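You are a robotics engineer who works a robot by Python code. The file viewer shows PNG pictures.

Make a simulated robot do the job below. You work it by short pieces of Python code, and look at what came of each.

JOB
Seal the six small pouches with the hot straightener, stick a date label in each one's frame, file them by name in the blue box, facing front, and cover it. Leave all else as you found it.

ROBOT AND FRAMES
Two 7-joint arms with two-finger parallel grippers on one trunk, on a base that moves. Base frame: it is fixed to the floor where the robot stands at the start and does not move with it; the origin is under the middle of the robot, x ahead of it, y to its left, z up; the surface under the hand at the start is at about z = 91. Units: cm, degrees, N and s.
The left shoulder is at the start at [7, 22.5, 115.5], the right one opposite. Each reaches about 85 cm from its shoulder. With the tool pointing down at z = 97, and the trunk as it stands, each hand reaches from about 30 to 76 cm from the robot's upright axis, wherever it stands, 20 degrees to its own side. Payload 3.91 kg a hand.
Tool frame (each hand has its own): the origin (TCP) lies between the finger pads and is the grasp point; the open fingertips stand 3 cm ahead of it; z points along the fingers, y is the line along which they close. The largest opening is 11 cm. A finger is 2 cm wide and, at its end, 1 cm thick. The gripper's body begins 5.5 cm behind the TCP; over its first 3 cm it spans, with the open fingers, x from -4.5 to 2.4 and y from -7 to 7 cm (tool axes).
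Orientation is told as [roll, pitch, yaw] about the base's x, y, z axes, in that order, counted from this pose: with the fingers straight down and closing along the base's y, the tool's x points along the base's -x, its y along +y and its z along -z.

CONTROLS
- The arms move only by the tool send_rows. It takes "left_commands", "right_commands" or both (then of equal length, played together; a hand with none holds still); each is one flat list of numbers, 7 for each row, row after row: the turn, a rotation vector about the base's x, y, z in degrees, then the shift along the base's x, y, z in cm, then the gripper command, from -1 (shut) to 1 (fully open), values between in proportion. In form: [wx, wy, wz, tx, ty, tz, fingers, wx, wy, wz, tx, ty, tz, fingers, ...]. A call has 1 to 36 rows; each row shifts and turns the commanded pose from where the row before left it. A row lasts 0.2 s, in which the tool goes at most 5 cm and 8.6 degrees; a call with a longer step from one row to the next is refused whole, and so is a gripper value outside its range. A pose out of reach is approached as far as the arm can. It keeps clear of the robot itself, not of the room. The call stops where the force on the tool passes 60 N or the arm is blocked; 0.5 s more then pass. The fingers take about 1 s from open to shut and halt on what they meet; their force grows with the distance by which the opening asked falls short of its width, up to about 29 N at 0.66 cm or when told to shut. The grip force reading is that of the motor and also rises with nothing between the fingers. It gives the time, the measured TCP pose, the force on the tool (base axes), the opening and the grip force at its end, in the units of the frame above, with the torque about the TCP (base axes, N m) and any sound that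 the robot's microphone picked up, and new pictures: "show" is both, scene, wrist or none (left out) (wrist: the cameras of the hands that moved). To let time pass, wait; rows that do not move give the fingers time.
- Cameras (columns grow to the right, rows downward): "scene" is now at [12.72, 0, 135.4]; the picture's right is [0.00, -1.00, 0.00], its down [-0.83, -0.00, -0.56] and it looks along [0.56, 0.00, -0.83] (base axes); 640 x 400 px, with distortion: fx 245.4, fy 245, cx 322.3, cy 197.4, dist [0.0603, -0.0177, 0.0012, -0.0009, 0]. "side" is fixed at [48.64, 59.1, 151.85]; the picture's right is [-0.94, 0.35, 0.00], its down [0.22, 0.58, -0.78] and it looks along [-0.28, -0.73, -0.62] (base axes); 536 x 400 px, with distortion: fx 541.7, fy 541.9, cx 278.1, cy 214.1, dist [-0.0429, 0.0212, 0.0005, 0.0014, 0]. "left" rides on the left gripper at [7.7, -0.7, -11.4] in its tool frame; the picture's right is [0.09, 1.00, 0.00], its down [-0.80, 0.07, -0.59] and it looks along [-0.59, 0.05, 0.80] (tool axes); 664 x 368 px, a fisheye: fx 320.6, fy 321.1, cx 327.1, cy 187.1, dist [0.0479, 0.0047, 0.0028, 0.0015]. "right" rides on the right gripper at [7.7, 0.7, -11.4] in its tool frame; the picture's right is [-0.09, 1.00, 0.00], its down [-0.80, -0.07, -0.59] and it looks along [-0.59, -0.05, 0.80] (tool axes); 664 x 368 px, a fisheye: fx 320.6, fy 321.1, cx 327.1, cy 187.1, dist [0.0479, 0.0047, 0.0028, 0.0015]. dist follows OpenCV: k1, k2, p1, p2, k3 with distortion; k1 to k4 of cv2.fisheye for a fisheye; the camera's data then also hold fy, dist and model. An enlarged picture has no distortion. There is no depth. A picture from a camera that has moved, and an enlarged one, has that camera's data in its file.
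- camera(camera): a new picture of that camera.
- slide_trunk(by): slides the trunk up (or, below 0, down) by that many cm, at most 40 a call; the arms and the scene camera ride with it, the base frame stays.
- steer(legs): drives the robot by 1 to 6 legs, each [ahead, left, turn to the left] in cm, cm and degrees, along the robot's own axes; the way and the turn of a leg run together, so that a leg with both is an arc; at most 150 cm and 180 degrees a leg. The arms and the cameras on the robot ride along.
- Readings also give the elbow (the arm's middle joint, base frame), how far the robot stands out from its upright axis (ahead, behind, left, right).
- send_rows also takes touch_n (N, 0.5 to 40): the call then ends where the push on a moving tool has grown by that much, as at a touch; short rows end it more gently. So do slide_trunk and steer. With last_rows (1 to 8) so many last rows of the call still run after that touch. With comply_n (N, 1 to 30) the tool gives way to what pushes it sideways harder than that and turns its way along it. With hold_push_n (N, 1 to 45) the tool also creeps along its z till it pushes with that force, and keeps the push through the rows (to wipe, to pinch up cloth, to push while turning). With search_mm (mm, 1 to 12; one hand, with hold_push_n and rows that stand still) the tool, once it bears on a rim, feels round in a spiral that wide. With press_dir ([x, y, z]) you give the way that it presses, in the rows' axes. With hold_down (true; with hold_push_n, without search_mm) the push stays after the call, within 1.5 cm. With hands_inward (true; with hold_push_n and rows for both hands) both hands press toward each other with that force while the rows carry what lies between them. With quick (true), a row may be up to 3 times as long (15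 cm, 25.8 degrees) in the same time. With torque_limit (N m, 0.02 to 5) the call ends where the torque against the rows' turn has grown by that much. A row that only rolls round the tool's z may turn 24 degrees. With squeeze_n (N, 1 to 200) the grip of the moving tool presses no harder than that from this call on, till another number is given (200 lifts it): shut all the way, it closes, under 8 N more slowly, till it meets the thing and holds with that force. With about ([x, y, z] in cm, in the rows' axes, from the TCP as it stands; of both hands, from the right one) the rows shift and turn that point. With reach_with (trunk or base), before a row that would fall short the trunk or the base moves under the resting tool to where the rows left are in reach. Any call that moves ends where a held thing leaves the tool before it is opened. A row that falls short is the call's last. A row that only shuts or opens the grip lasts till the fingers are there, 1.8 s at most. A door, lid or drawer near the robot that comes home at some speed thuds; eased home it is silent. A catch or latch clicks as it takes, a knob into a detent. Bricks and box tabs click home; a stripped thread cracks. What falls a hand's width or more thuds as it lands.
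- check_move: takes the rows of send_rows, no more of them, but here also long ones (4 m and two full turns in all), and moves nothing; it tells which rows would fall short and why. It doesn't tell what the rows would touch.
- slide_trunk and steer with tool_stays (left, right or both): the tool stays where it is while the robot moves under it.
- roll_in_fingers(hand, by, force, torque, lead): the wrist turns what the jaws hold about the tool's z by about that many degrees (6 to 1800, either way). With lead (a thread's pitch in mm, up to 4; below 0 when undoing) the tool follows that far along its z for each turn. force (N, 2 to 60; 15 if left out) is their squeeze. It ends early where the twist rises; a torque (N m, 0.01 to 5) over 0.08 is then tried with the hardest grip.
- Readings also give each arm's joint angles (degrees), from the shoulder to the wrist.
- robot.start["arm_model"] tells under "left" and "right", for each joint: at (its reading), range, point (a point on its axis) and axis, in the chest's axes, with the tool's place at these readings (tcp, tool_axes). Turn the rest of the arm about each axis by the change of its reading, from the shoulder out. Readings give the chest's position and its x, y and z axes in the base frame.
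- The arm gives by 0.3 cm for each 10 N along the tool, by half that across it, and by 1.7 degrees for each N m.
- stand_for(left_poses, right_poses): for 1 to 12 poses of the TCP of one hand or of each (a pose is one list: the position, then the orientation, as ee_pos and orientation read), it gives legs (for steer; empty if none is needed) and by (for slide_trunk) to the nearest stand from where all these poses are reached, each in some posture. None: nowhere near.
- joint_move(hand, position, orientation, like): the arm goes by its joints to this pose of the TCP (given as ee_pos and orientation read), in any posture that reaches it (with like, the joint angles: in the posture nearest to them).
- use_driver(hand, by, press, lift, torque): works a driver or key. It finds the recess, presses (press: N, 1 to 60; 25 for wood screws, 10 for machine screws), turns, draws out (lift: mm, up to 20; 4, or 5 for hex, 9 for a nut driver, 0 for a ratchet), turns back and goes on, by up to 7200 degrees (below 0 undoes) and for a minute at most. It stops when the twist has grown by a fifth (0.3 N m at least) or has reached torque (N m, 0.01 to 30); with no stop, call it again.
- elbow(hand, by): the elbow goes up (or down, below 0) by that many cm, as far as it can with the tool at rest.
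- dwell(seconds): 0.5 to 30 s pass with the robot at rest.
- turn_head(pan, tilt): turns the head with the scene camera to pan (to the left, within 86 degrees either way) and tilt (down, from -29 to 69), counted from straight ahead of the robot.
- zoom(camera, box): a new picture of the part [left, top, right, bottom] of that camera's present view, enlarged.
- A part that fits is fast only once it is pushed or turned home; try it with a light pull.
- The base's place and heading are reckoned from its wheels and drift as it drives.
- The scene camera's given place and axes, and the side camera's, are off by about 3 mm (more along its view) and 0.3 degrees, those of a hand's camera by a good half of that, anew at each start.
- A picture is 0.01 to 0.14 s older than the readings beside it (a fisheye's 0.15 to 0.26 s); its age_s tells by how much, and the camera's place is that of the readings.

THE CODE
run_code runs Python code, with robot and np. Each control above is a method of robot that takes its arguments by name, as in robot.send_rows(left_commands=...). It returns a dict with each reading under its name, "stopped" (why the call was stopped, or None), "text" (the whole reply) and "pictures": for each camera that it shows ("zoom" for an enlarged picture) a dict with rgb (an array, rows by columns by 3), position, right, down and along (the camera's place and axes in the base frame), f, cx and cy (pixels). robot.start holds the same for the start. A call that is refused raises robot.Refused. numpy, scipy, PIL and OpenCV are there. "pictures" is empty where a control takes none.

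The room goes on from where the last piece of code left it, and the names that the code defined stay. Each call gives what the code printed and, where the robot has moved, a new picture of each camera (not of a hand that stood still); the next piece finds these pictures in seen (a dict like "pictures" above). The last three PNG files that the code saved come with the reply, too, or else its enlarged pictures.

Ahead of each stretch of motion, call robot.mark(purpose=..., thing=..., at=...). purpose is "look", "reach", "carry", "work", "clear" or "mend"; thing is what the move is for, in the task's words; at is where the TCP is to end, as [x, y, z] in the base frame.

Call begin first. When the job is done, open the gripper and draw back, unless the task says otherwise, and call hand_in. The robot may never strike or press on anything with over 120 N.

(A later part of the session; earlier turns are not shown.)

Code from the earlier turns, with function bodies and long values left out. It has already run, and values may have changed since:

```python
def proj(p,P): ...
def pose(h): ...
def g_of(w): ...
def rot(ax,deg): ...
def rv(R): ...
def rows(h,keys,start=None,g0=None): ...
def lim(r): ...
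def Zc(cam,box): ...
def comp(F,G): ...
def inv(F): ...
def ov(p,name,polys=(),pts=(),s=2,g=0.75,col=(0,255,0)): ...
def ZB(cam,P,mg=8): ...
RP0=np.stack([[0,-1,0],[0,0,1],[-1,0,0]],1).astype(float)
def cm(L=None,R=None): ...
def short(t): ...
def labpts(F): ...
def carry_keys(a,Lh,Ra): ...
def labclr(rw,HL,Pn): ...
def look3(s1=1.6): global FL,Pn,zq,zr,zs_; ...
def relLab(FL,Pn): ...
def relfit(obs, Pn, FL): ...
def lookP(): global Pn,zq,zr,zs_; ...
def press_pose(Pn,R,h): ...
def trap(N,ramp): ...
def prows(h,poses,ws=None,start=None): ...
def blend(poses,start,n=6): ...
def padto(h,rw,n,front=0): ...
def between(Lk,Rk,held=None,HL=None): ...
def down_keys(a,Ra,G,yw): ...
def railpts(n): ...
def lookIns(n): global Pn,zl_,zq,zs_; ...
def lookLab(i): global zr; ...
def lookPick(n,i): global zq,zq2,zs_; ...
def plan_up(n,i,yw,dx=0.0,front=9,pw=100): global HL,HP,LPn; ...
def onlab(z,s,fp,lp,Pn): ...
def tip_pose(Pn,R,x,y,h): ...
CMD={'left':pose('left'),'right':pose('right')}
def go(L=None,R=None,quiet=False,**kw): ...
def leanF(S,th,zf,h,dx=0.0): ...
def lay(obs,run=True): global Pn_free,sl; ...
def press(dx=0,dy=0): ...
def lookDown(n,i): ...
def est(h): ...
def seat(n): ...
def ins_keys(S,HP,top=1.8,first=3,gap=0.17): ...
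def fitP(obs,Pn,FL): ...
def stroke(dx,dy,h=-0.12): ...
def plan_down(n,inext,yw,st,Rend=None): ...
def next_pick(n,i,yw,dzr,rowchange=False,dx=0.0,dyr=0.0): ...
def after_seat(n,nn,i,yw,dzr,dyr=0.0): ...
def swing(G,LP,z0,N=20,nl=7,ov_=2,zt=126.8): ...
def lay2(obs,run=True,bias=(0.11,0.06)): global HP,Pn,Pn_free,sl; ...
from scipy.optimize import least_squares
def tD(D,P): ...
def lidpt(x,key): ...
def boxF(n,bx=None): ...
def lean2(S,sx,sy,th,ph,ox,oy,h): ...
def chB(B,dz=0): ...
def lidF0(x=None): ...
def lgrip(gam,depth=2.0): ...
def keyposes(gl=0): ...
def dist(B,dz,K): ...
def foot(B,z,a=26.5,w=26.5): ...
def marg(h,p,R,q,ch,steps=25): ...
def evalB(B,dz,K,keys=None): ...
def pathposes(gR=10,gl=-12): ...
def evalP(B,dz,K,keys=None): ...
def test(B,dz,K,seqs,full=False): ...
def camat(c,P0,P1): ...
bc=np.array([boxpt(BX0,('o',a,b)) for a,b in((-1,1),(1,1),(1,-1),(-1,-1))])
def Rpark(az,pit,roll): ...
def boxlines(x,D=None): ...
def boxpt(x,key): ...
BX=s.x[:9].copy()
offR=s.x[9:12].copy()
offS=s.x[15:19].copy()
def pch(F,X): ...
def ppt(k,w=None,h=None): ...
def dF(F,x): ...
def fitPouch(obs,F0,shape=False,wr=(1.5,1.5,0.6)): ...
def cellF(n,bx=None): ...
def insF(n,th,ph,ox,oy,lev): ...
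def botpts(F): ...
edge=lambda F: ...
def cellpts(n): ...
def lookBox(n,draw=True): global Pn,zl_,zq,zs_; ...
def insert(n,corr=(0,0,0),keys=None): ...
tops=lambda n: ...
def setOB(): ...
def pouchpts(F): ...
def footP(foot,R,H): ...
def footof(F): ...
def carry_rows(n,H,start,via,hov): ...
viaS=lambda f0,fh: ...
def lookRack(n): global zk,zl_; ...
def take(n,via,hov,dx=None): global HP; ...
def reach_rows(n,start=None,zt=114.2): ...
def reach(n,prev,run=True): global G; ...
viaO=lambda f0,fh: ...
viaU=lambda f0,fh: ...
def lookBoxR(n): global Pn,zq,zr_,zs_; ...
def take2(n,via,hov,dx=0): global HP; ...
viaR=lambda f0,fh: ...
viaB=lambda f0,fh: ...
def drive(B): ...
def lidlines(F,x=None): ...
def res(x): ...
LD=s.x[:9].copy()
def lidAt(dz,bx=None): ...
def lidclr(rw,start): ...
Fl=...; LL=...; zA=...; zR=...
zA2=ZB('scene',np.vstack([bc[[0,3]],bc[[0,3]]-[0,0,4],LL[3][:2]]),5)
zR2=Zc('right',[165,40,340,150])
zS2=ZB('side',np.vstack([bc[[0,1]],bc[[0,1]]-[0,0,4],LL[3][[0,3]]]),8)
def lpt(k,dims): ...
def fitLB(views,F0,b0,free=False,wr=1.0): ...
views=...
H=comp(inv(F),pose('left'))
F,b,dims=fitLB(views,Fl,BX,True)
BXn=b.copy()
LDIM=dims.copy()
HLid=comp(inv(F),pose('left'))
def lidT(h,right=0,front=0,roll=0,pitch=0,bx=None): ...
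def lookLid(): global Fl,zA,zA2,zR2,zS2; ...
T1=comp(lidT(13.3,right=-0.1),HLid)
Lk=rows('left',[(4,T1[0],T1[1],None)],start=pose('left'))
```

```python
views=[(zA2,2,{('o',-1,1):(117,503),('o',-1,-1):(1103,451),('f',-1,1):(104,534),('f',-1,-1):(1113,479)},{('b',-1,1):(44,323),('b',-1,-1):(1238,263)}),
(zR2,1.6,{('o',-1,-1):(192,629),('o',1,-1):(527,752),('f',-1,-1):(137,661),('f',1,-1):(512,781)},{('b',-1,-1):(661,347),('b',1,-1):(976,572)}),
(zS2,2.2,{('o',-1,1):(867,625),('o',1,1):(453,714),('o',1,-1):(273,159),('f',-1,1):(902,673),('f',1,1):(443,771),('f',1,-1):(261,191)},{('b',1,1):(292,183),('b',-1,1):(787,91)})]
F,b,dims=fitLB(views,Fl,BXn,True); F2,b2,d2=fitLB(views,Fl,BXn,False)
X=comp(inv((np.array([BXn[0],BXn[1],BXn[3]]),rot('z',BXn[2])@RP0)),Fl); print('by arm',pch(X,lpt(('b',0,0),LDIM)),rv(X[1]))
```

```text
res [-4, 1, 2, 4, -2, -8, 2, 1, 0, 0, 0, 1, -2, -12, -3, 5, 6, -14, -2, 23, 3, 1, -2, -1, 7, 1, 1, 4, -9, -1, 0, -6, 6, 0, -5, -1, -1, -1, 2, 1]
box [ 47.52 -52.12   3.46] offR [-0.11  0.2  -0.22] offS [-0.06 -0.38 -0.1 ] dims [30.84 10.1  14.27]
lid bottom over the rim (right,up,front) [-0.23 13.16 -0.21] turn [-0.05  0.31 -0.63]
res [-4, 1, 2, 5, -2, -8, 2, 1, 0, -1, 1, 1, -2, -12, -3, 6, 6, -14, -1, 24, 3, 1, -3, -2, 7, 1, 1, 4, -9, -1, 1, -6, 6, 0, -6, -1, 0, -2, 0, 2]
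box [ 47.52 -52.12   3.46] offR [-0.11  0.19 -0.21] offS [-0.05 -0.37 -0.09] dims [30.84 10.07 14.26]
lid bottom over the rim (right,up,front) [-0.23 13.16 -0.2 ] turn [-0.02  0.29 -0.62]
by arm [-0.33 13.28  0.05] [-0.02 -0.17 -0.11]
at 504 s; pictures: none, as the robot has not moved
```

```python
BXn[:3]=(BXn[:3]+b[:3])/2; LDIM=np.array([30.8,10.06,14.28])
Fm=(Fl[0]+0.5*(pch(F2,lpt(('b',0,0),LDIM))-pch(Fl,lpt(('b',0,0),LDIM))),rot('z',0.2)@Fl[1]); HLid=comp(inv(Fm),pose('left'))
ks=[(2,lidT(12.7,right=-0.08)),(5,lidT(7,right=-0.05)),(6,lidT(0.55))]
Lk=rows('left',[(k,*comp(X,HLid),None) for k,X in ks],start=est('left')); print(Lk.sum(0),short(cm(Lk)))
r=go(Lk,None,touch_n=4); lookLid()
X=comp(inv((np.array([BXn[0],BXn[1],BXn[3]]),rot('z',BXn[2])@RP0)),Fl); print('by arm',pch(X,lpt(('b',0,0),LDIM)),rv(X[1]))
```

```text
[ -0.05  -0.01  -0.13  -0.1   -0.15 -12.69 -13.  ] OK
t 509.7 stopped: None
  left [47.71, -52.03, 113.67] [-0.2, 0.4, -86.1] F [0.1, -0.2, -1.6] M [-0.01, 0.0, -0.01] w 1.57 gf 29.2 q [108.5, -4.6, -119.2, 86.6, -60.5, 20.3, 95.4]
  right [36.26, -83.55, 116.74] [73.8, 24.1, -41.3] F [0.3, 0.1, -0.3] M [0.0, 0.0, 0.0] w 0.0 gf 23.0 q [-46.8, 42.2, 49.3, 105.6, -72.3, 41.9, 131.0]
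  > left joints allow a turn about the tool's z of: [130.0, -80.0]
    left meas-cmd [-0.04  0.15 -0.08] [ 0.2  0.  -0. ]
scene lid [[59.0, 416.0], [1230.0, 356.0], [1148.0, 20.0], [62.0, 73.0]] flange [[64.0, 440.0], [1223.0, 380.0], [1142.0, 42.0], [68.0, 95.0]]
right lid [[220.0, -1642.0], [290.0, 388.0], [933.0, 637.0], [783.0, -1089.0]] flange [[147.0, -1568.0], [202.0, 448.0], [863.0, 686.0], [723.0, -1027.0]]
side lid [[1005.0, 288.0], [536.0, -693.0], [-157.0, -569.0], [180.0, 467.0]] flange [[1030.0, 394.0], [559.0, -606.0], [-140.0, -479.0], [198.0, 578.0]]
by arm [-0.09  0.48  0.02] [-0.02  0.04 -0.11]
at 510 s; pictures: scene, left, side, a.png, b.png, c.png
```

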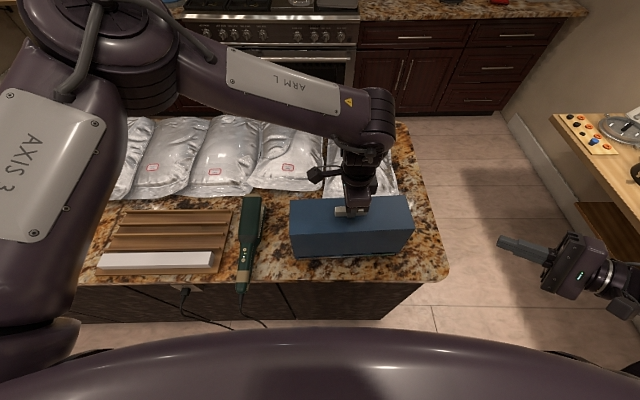

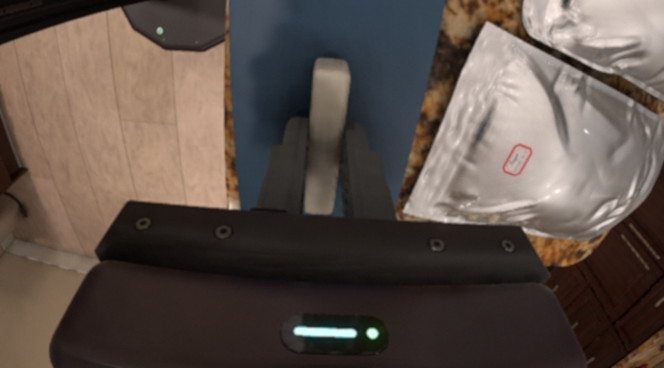

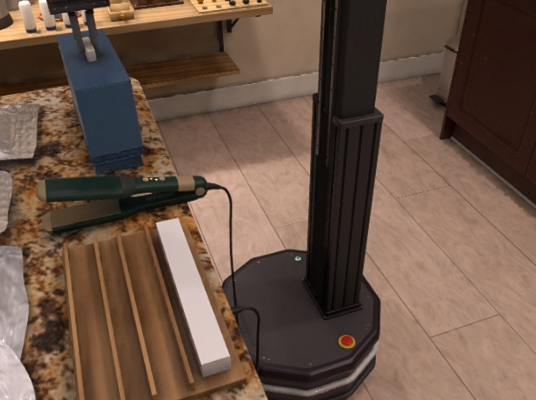

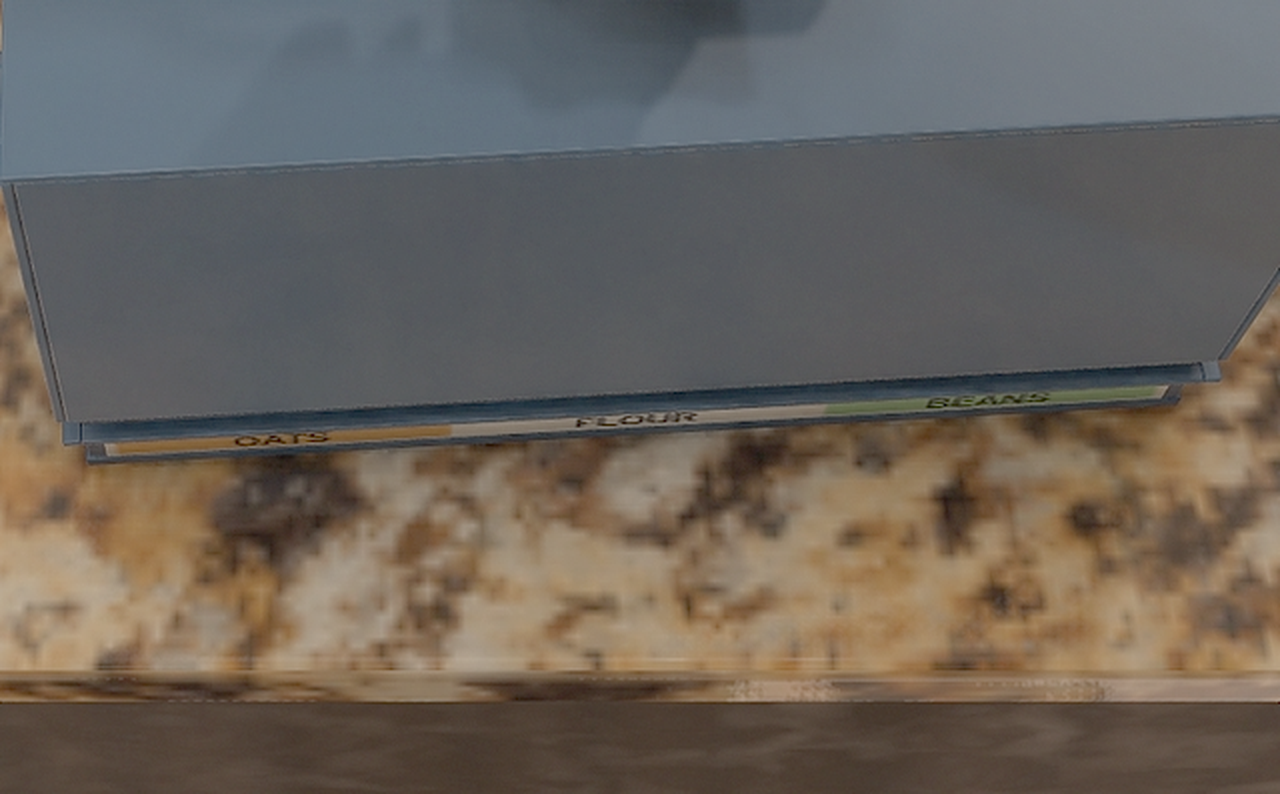

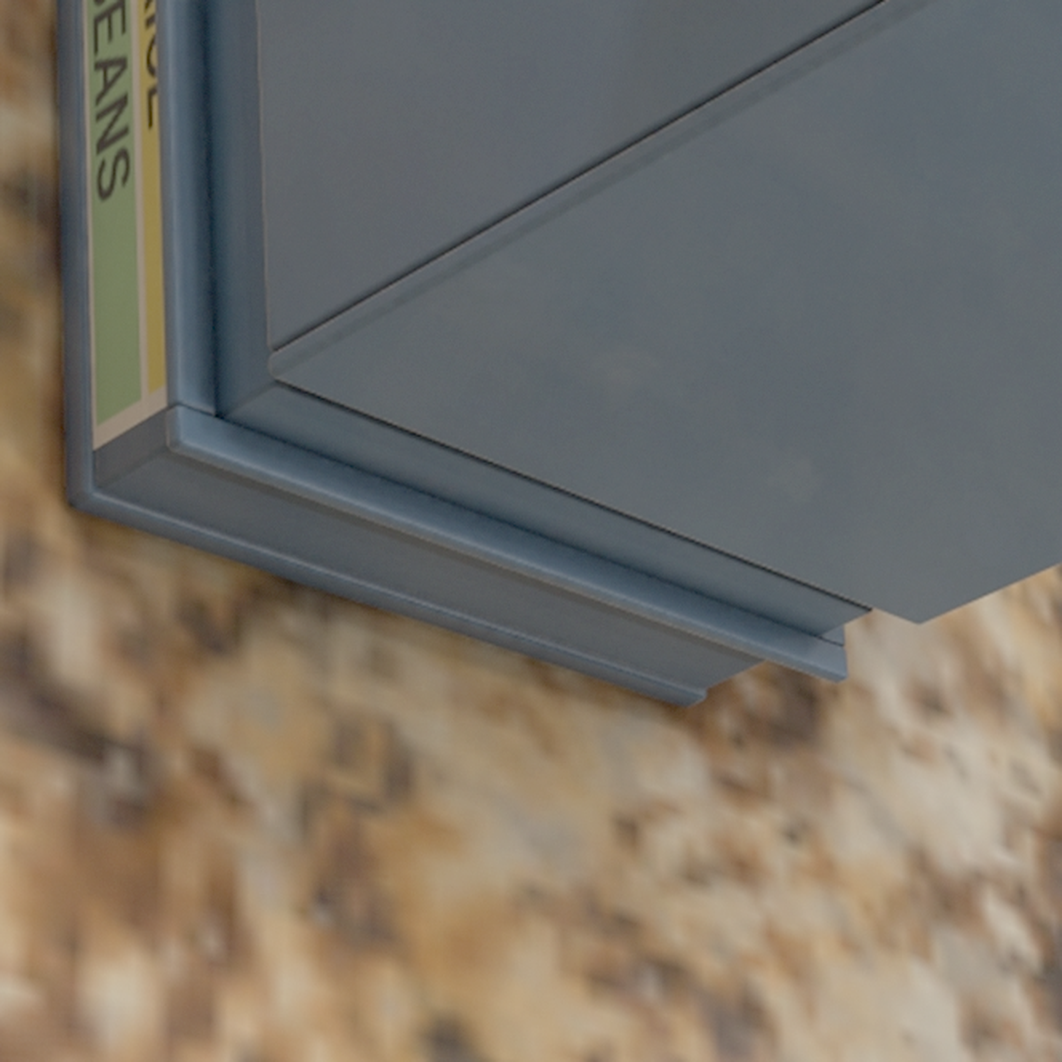

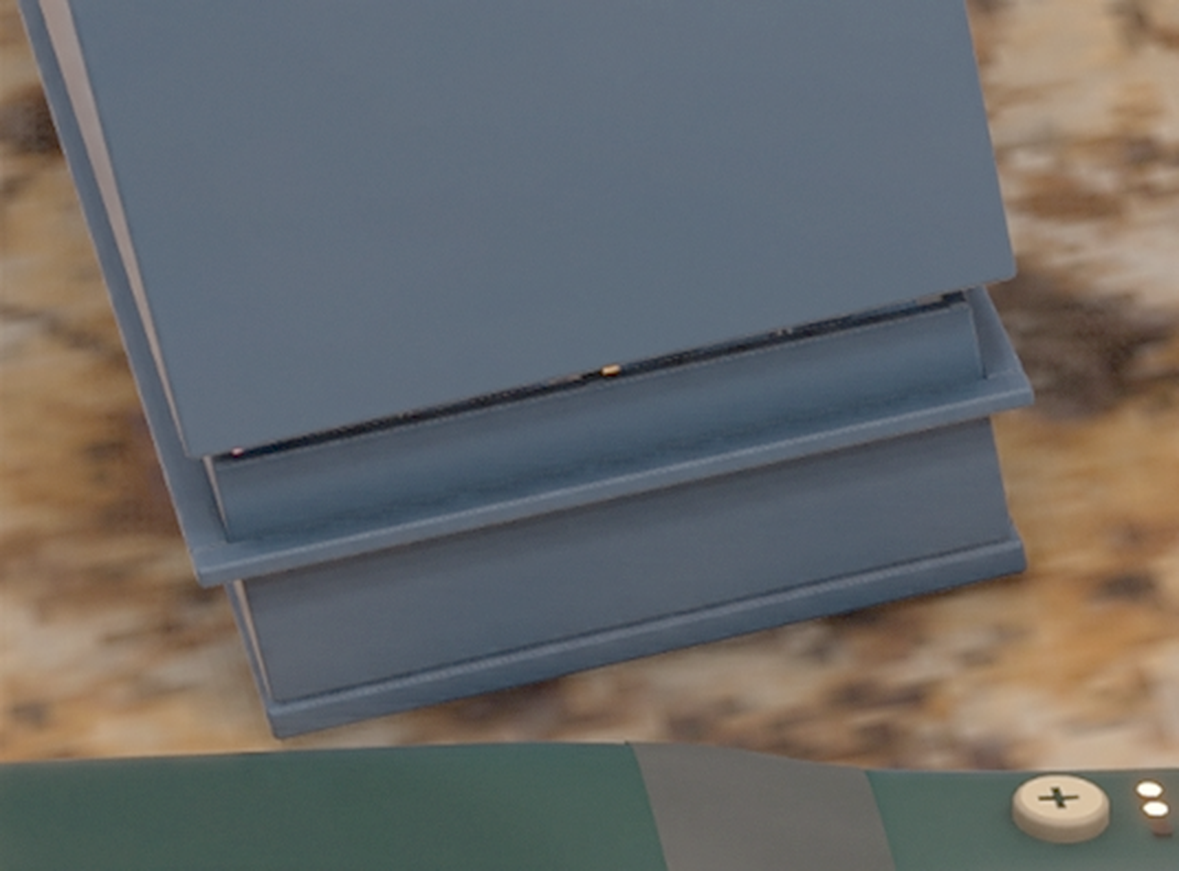

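```python
views=[(zA2,2,{('f',-1,1):(62,441),('f',-1,-1):(1220,378)},{('b',-1,1):(57,423),('b',-1,-1):(1225,359)}),
(zR2,1.6,{('f',-1,-1):(178,442),('f',1,-1):(847,668)},{('b',-1,-1):(271,374),('b',1,-1):(921,624)}),
(zS2,2.2,{('o',-1,1):(970,307),('o',1,1):(215,470),('f',-1,1):(1033,391),('f',1,1):(199,572)},{('b',1,1):(189,461),('b',-1,1):(1017,278)})]
F,b,dims=fitLB(views,Fl,BXn,True,wr=3.0); F2,b2,d2=fitLB(views,Fl,BXn,False,wr=3.0)
```

```text
res [-1, 2, -1, 5, 0, 0, 3, -6, 6, -7, 1, 11, -5, -1, -2, -1, 3, 0, -1, 3, -3, -3, 2, 1, -1, 0, 0, 1]
box [ 47.52 -52.07   3.55] offR [-0.15  0.07 -0.15] offS [ 0.   -0.19  0.01] dims [30.75 10.14 14.27]
lid bottom over the rim (right,up,front) [-0.11  0.49  0.07] turn [-0.01  0.25 -0.1 ]
res [-1, 3, 0, 5, -6, -2, 7, -7, 6, -8, 2, 10, -4, 1, -3, -1, 3, -1, -1, 3, -3, -3, 1, 1, 2, -2, -2, 3]
box [ 47.52 -52.07   3.58] offR [-0.19  0.05 -0.1 ] offS [ 0.02 -0.16  0.03] dims [30.84 10.07 14.26]
lid bottom over the rim (right,up,front) [-0.12  0.51  0.09] turn [ 0.1   0.19 -0.11]
at 510 s; pictures: none, as the robot has not moved
```

```python
Lk=np.array([[0,0,-0.2,0.08,-0.11,-0.12,-1],[0,0,0,0,0,-0.3,-1]]+[[0,0,0,0,0,-0.35,-1]]*5,float)
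r=go(Lk,None,touch_n=7); lookLid()
X=comp(inv((np.array([BXn[0],BXn[1],BXn[3]]),rot('z',BXn[2])@RP0)),Fl); print('by arm',pch(X,lpt(('b',0,0),LDIM)),rv(X[1]))
```

```text
t 511.7 stopped: stopped in row 7 (left hand): the force on the tool changed by as much as was asked; the commanded pose now lies on the row's line, as far along as the tool got
  left [47.69, -51.97, 112.41] [-0.2, 0.0, -86.1] F [-0.5, 0.5, -0.9] M [0.21, -0.05, -0.05] w 1.57 gf 28.8 q [107.7, -4.9, -120.8, 86.5, -58.3, 19.4, 95.8]
  right [36.25, -83.53, 116.76] [74.0, 24.0, -41.3] F [-0.5, 0.1, -0.5] M [0.0, -0.02, 0.03] w 0.0 gf 22.9 q [-46.8, 42.2, 49.5, 105.6, -72.3, 41.9, 131.2]
  > left joints allow a turn about the tool's z of: [130.0, -90.0]
  > heard: snap
  > stopped in row 7 (left hand): the force on the tool changed by as much as was asked; the commanded pose now lies on the row's line, as far along as the tool got
scene lid [[57.0, 428.0], [1223.0, 365.0], [1142.0, 29.0], [60.0, 85.0]] flange [[55.0, 433.0], [1224.0, 372.0], [1142.0, 31.0], [58.0, 84.0]]
right lid [[166.0, -1725.0], [236.0, 403.0], [925.0, 655.0], [767.0, -1157.0]] flange [[153.0, -1721.0], [210.0, 423.0], [912.0, 675.0], [764.0, -1146.0]]
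side lid [[1020.0, 329.0], [542.0, -687.0], [-157.0, -561.0], [191.0, 512.0]] flange [[1027.0, 345.0], [550.0, -669.0], [-159.0, -541.0], [184.0, 532.0]]
by arm [-0.03 -0.78  0.03] [-0.02  0.04  0.29]
at 512 s; pictures: scene, left, side, a.png, b.png, c.png
```

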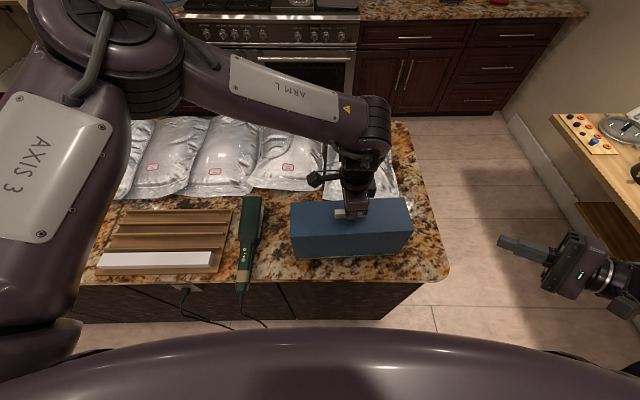

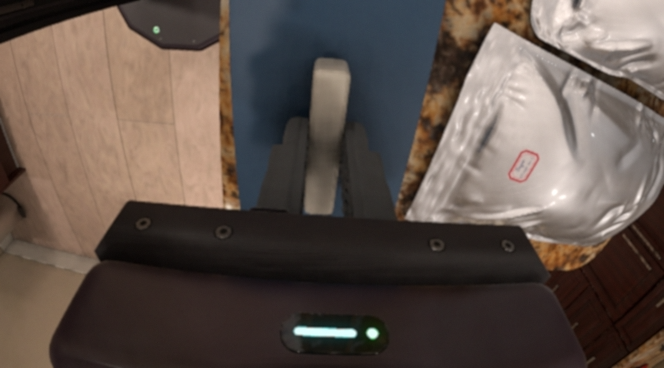

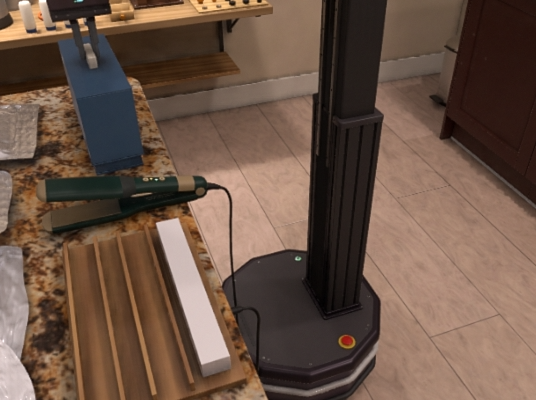

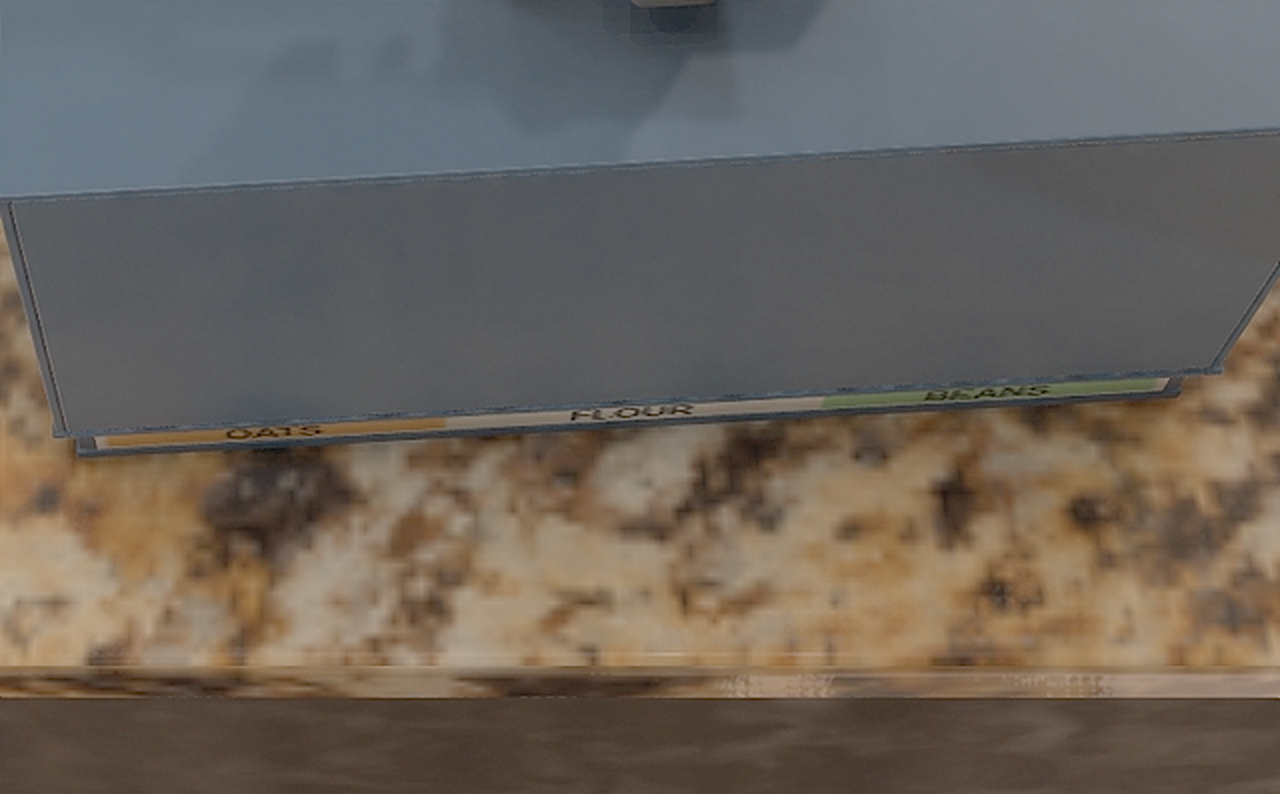

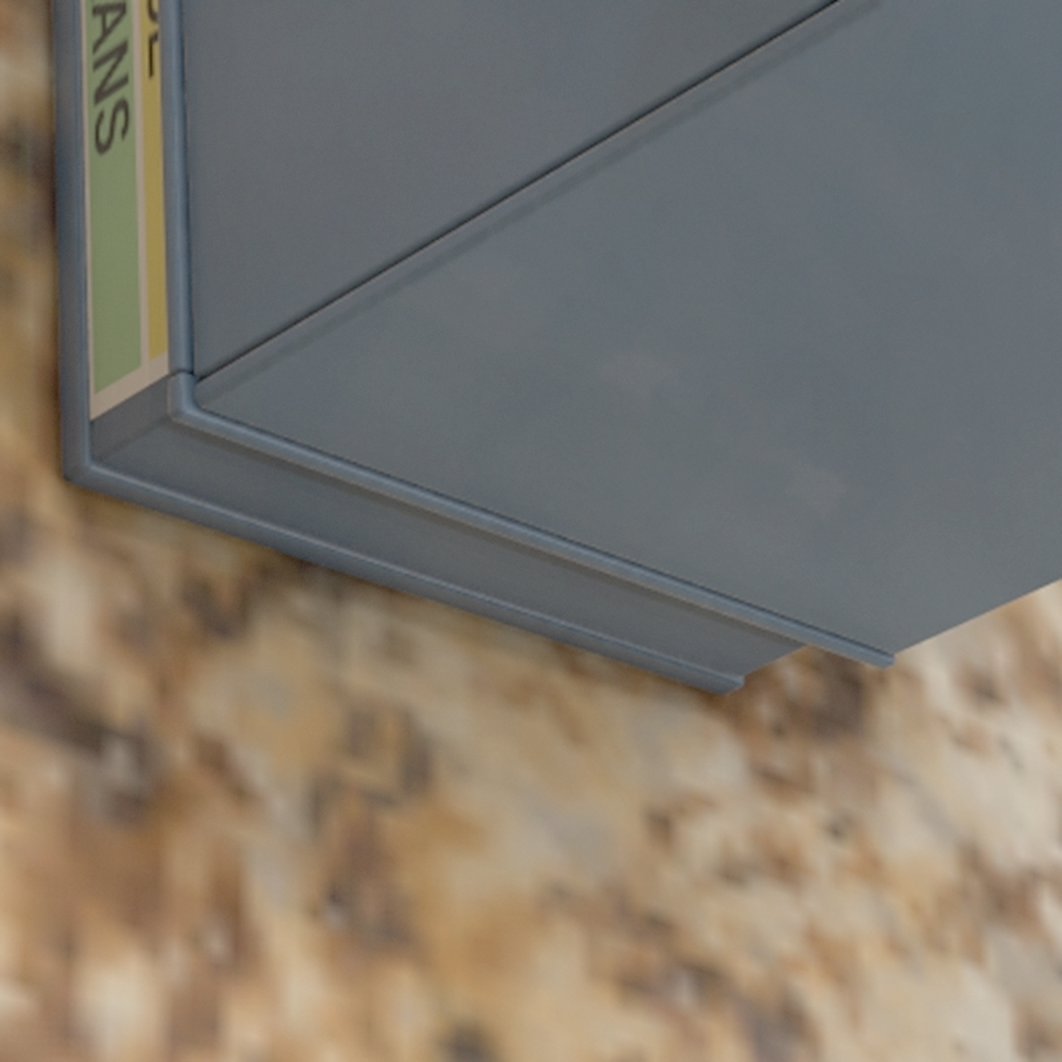

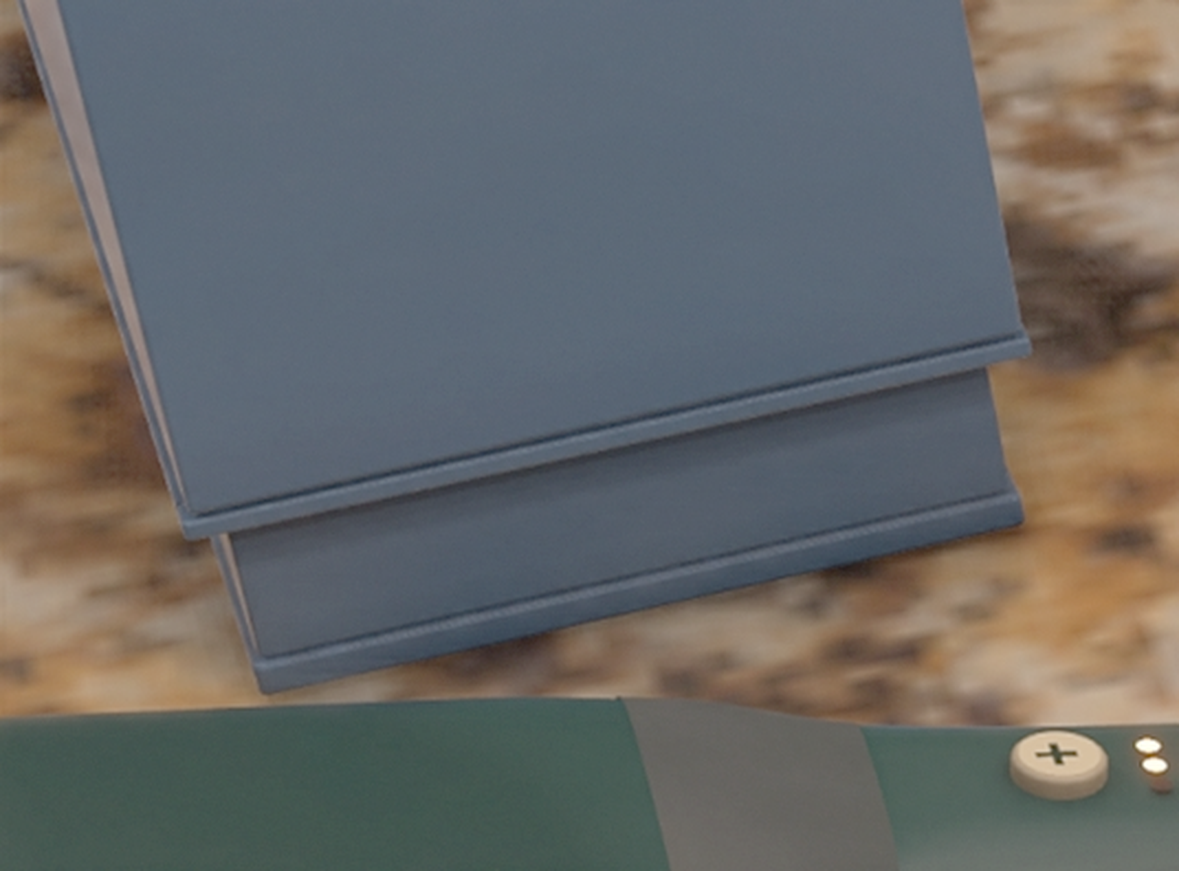

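```python
p0,R_0=pose('left'); CMD['left']=(p0,R_0); endp=np.array([38.0,-36.0,124.0])
rw=rows('left',[(3,p0+[0,0,4.2],R_0,5.0),(8,endp,R_0,11.0)],start=(p0,R_0),g0=g_of(3.4))
Lk=np.vstack([[[0,0,0,0,0,0,g_of(3.4)]],rw])
Rk=np.array([[0,0,0,0,0,0,g] for g in np.r_[-1,np.linspace(-0.8,1,len(Lk)-1)]],float)
t=cm(Lk,Rk); print(short(t),lim(Lk))
if t.startswith('every'):
    robot.mark(purpose='clear',thing='lid of the blue box',at=list(endp))
    r=go(Lk,Rk)
    zA=Zc('scene',[60,150,460,330]); ov(zA,'a.png',s=2,g=0.7)
    zS=Zc('side',[10,20,290,260]); ov(zS,'b.png',s=2,g=0.7)
    zR=Zc('right',[150,0,400,170]); ov(zR,'c.png',s=1.4,g=0.6)
```

```text
OK (12, np.float64(0.0), np.float64(3.4))
t 515.7 stopped: None
  left [37.88, -35.97, 124.38] [0.0, 0.2, -86.2] F [-0.4, 0.3, -1.6] M [-0.02, 0.02, -0.02] w 10.96 gf 0.0 q [125.8, 31.8, -111.8, 129.7, -69.2, 21.8, 99.7]
  right [36.18, -83.32, 116.87] [74.1, 24.2, -41.2] F [0.1, 0.1, 0.1] M [-0.02, -0.01, 0.01] w 11.0 gf 0.0 q [-46.6, 42.3, 49.1, 105.3, -72.4, 42.1, 131.1]
  > left joints allow a turn about the tool's z of: [280.0, -70.0]
  > right joints allow a turn about the tool's z of: [40.0, -310.0]
    left meas-cmd [-0.12  0.03  0.38] [ 0.2 -0.2 -0.1]
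    right meas-cmd [-0.12  0.34  0.17] [ 0.3 -0.1 -0. ]
at 516 s; pictures: scene, right, left, side, a.png, b.png, c.png
```

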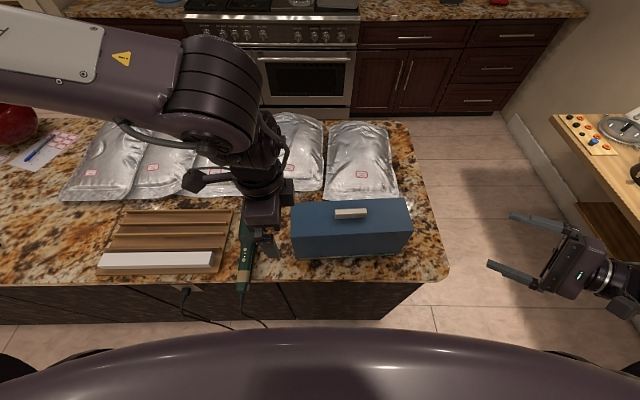

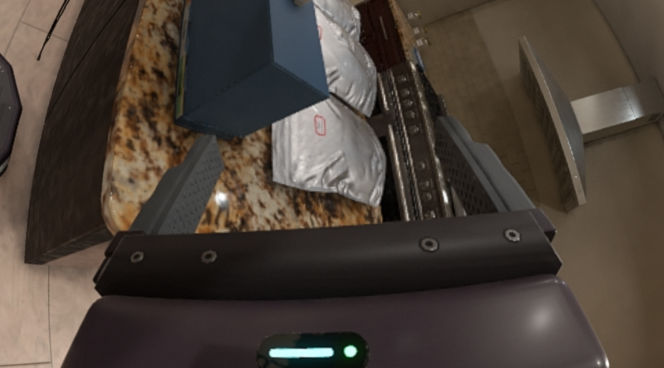

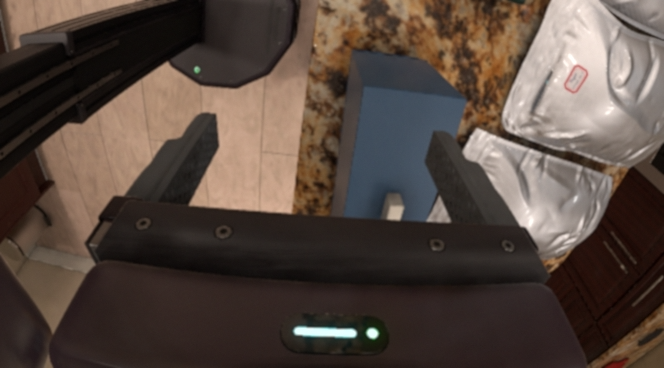

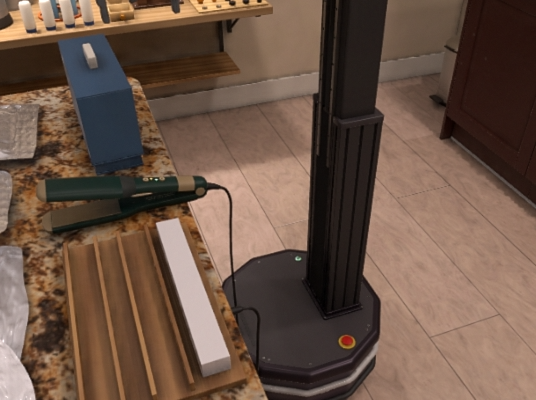

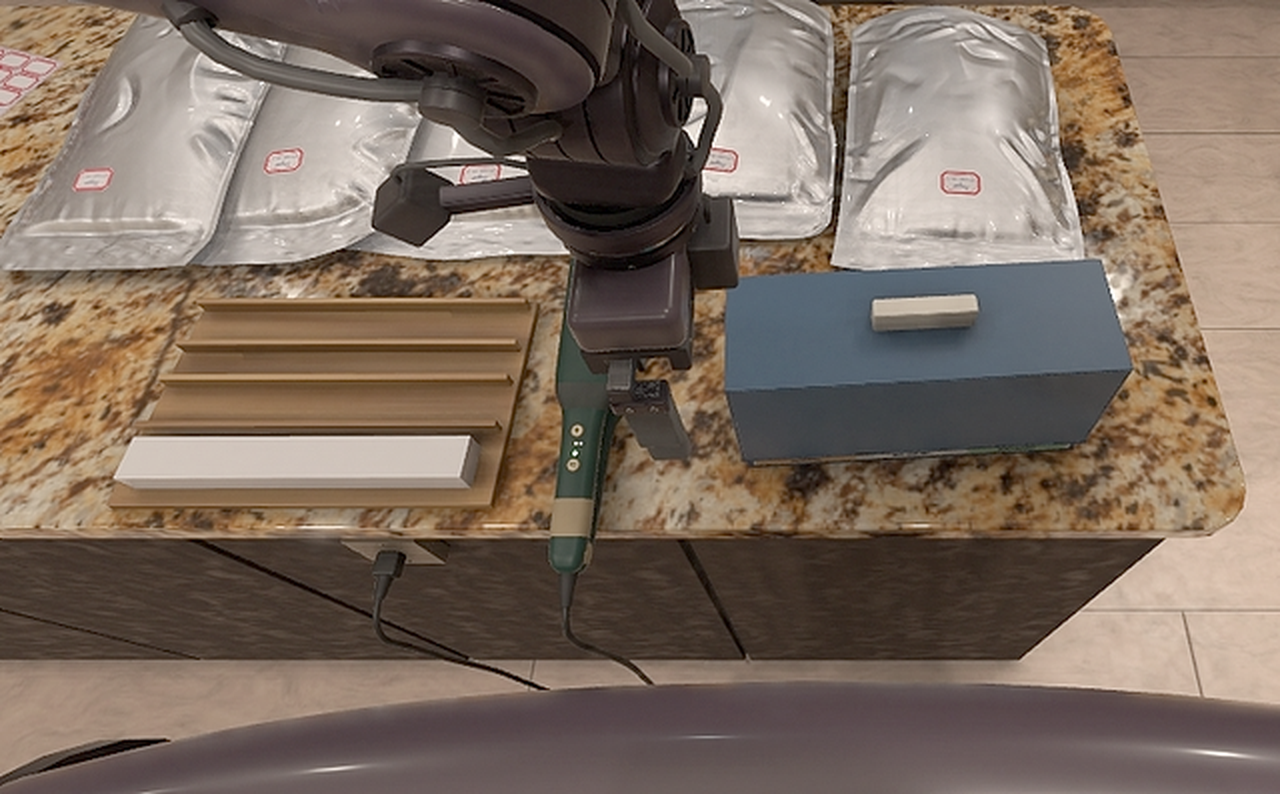

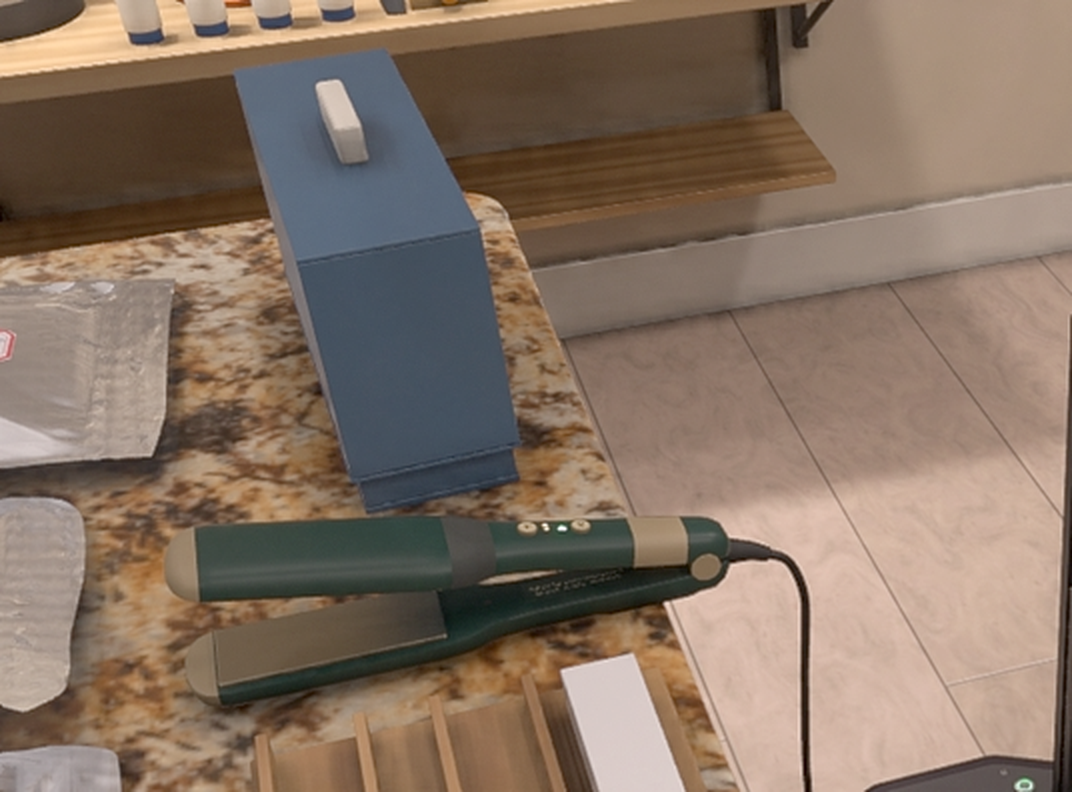

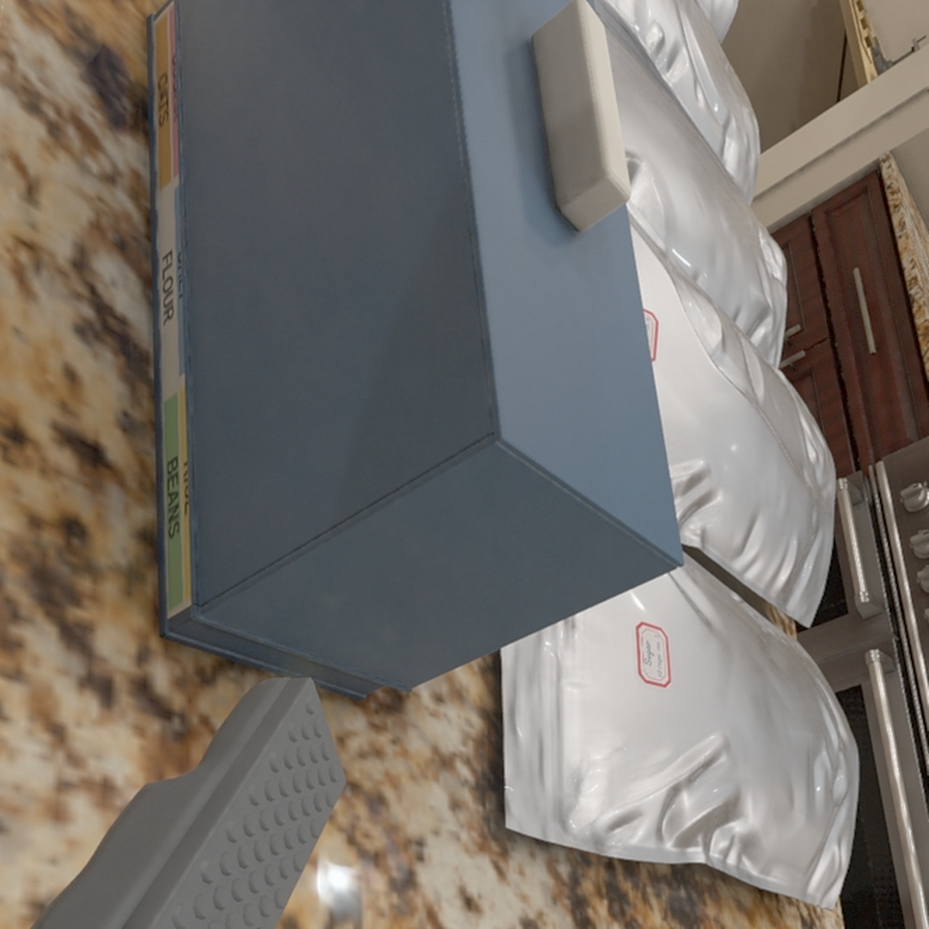

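Request:
hand_in()

```text
Handed in.
```

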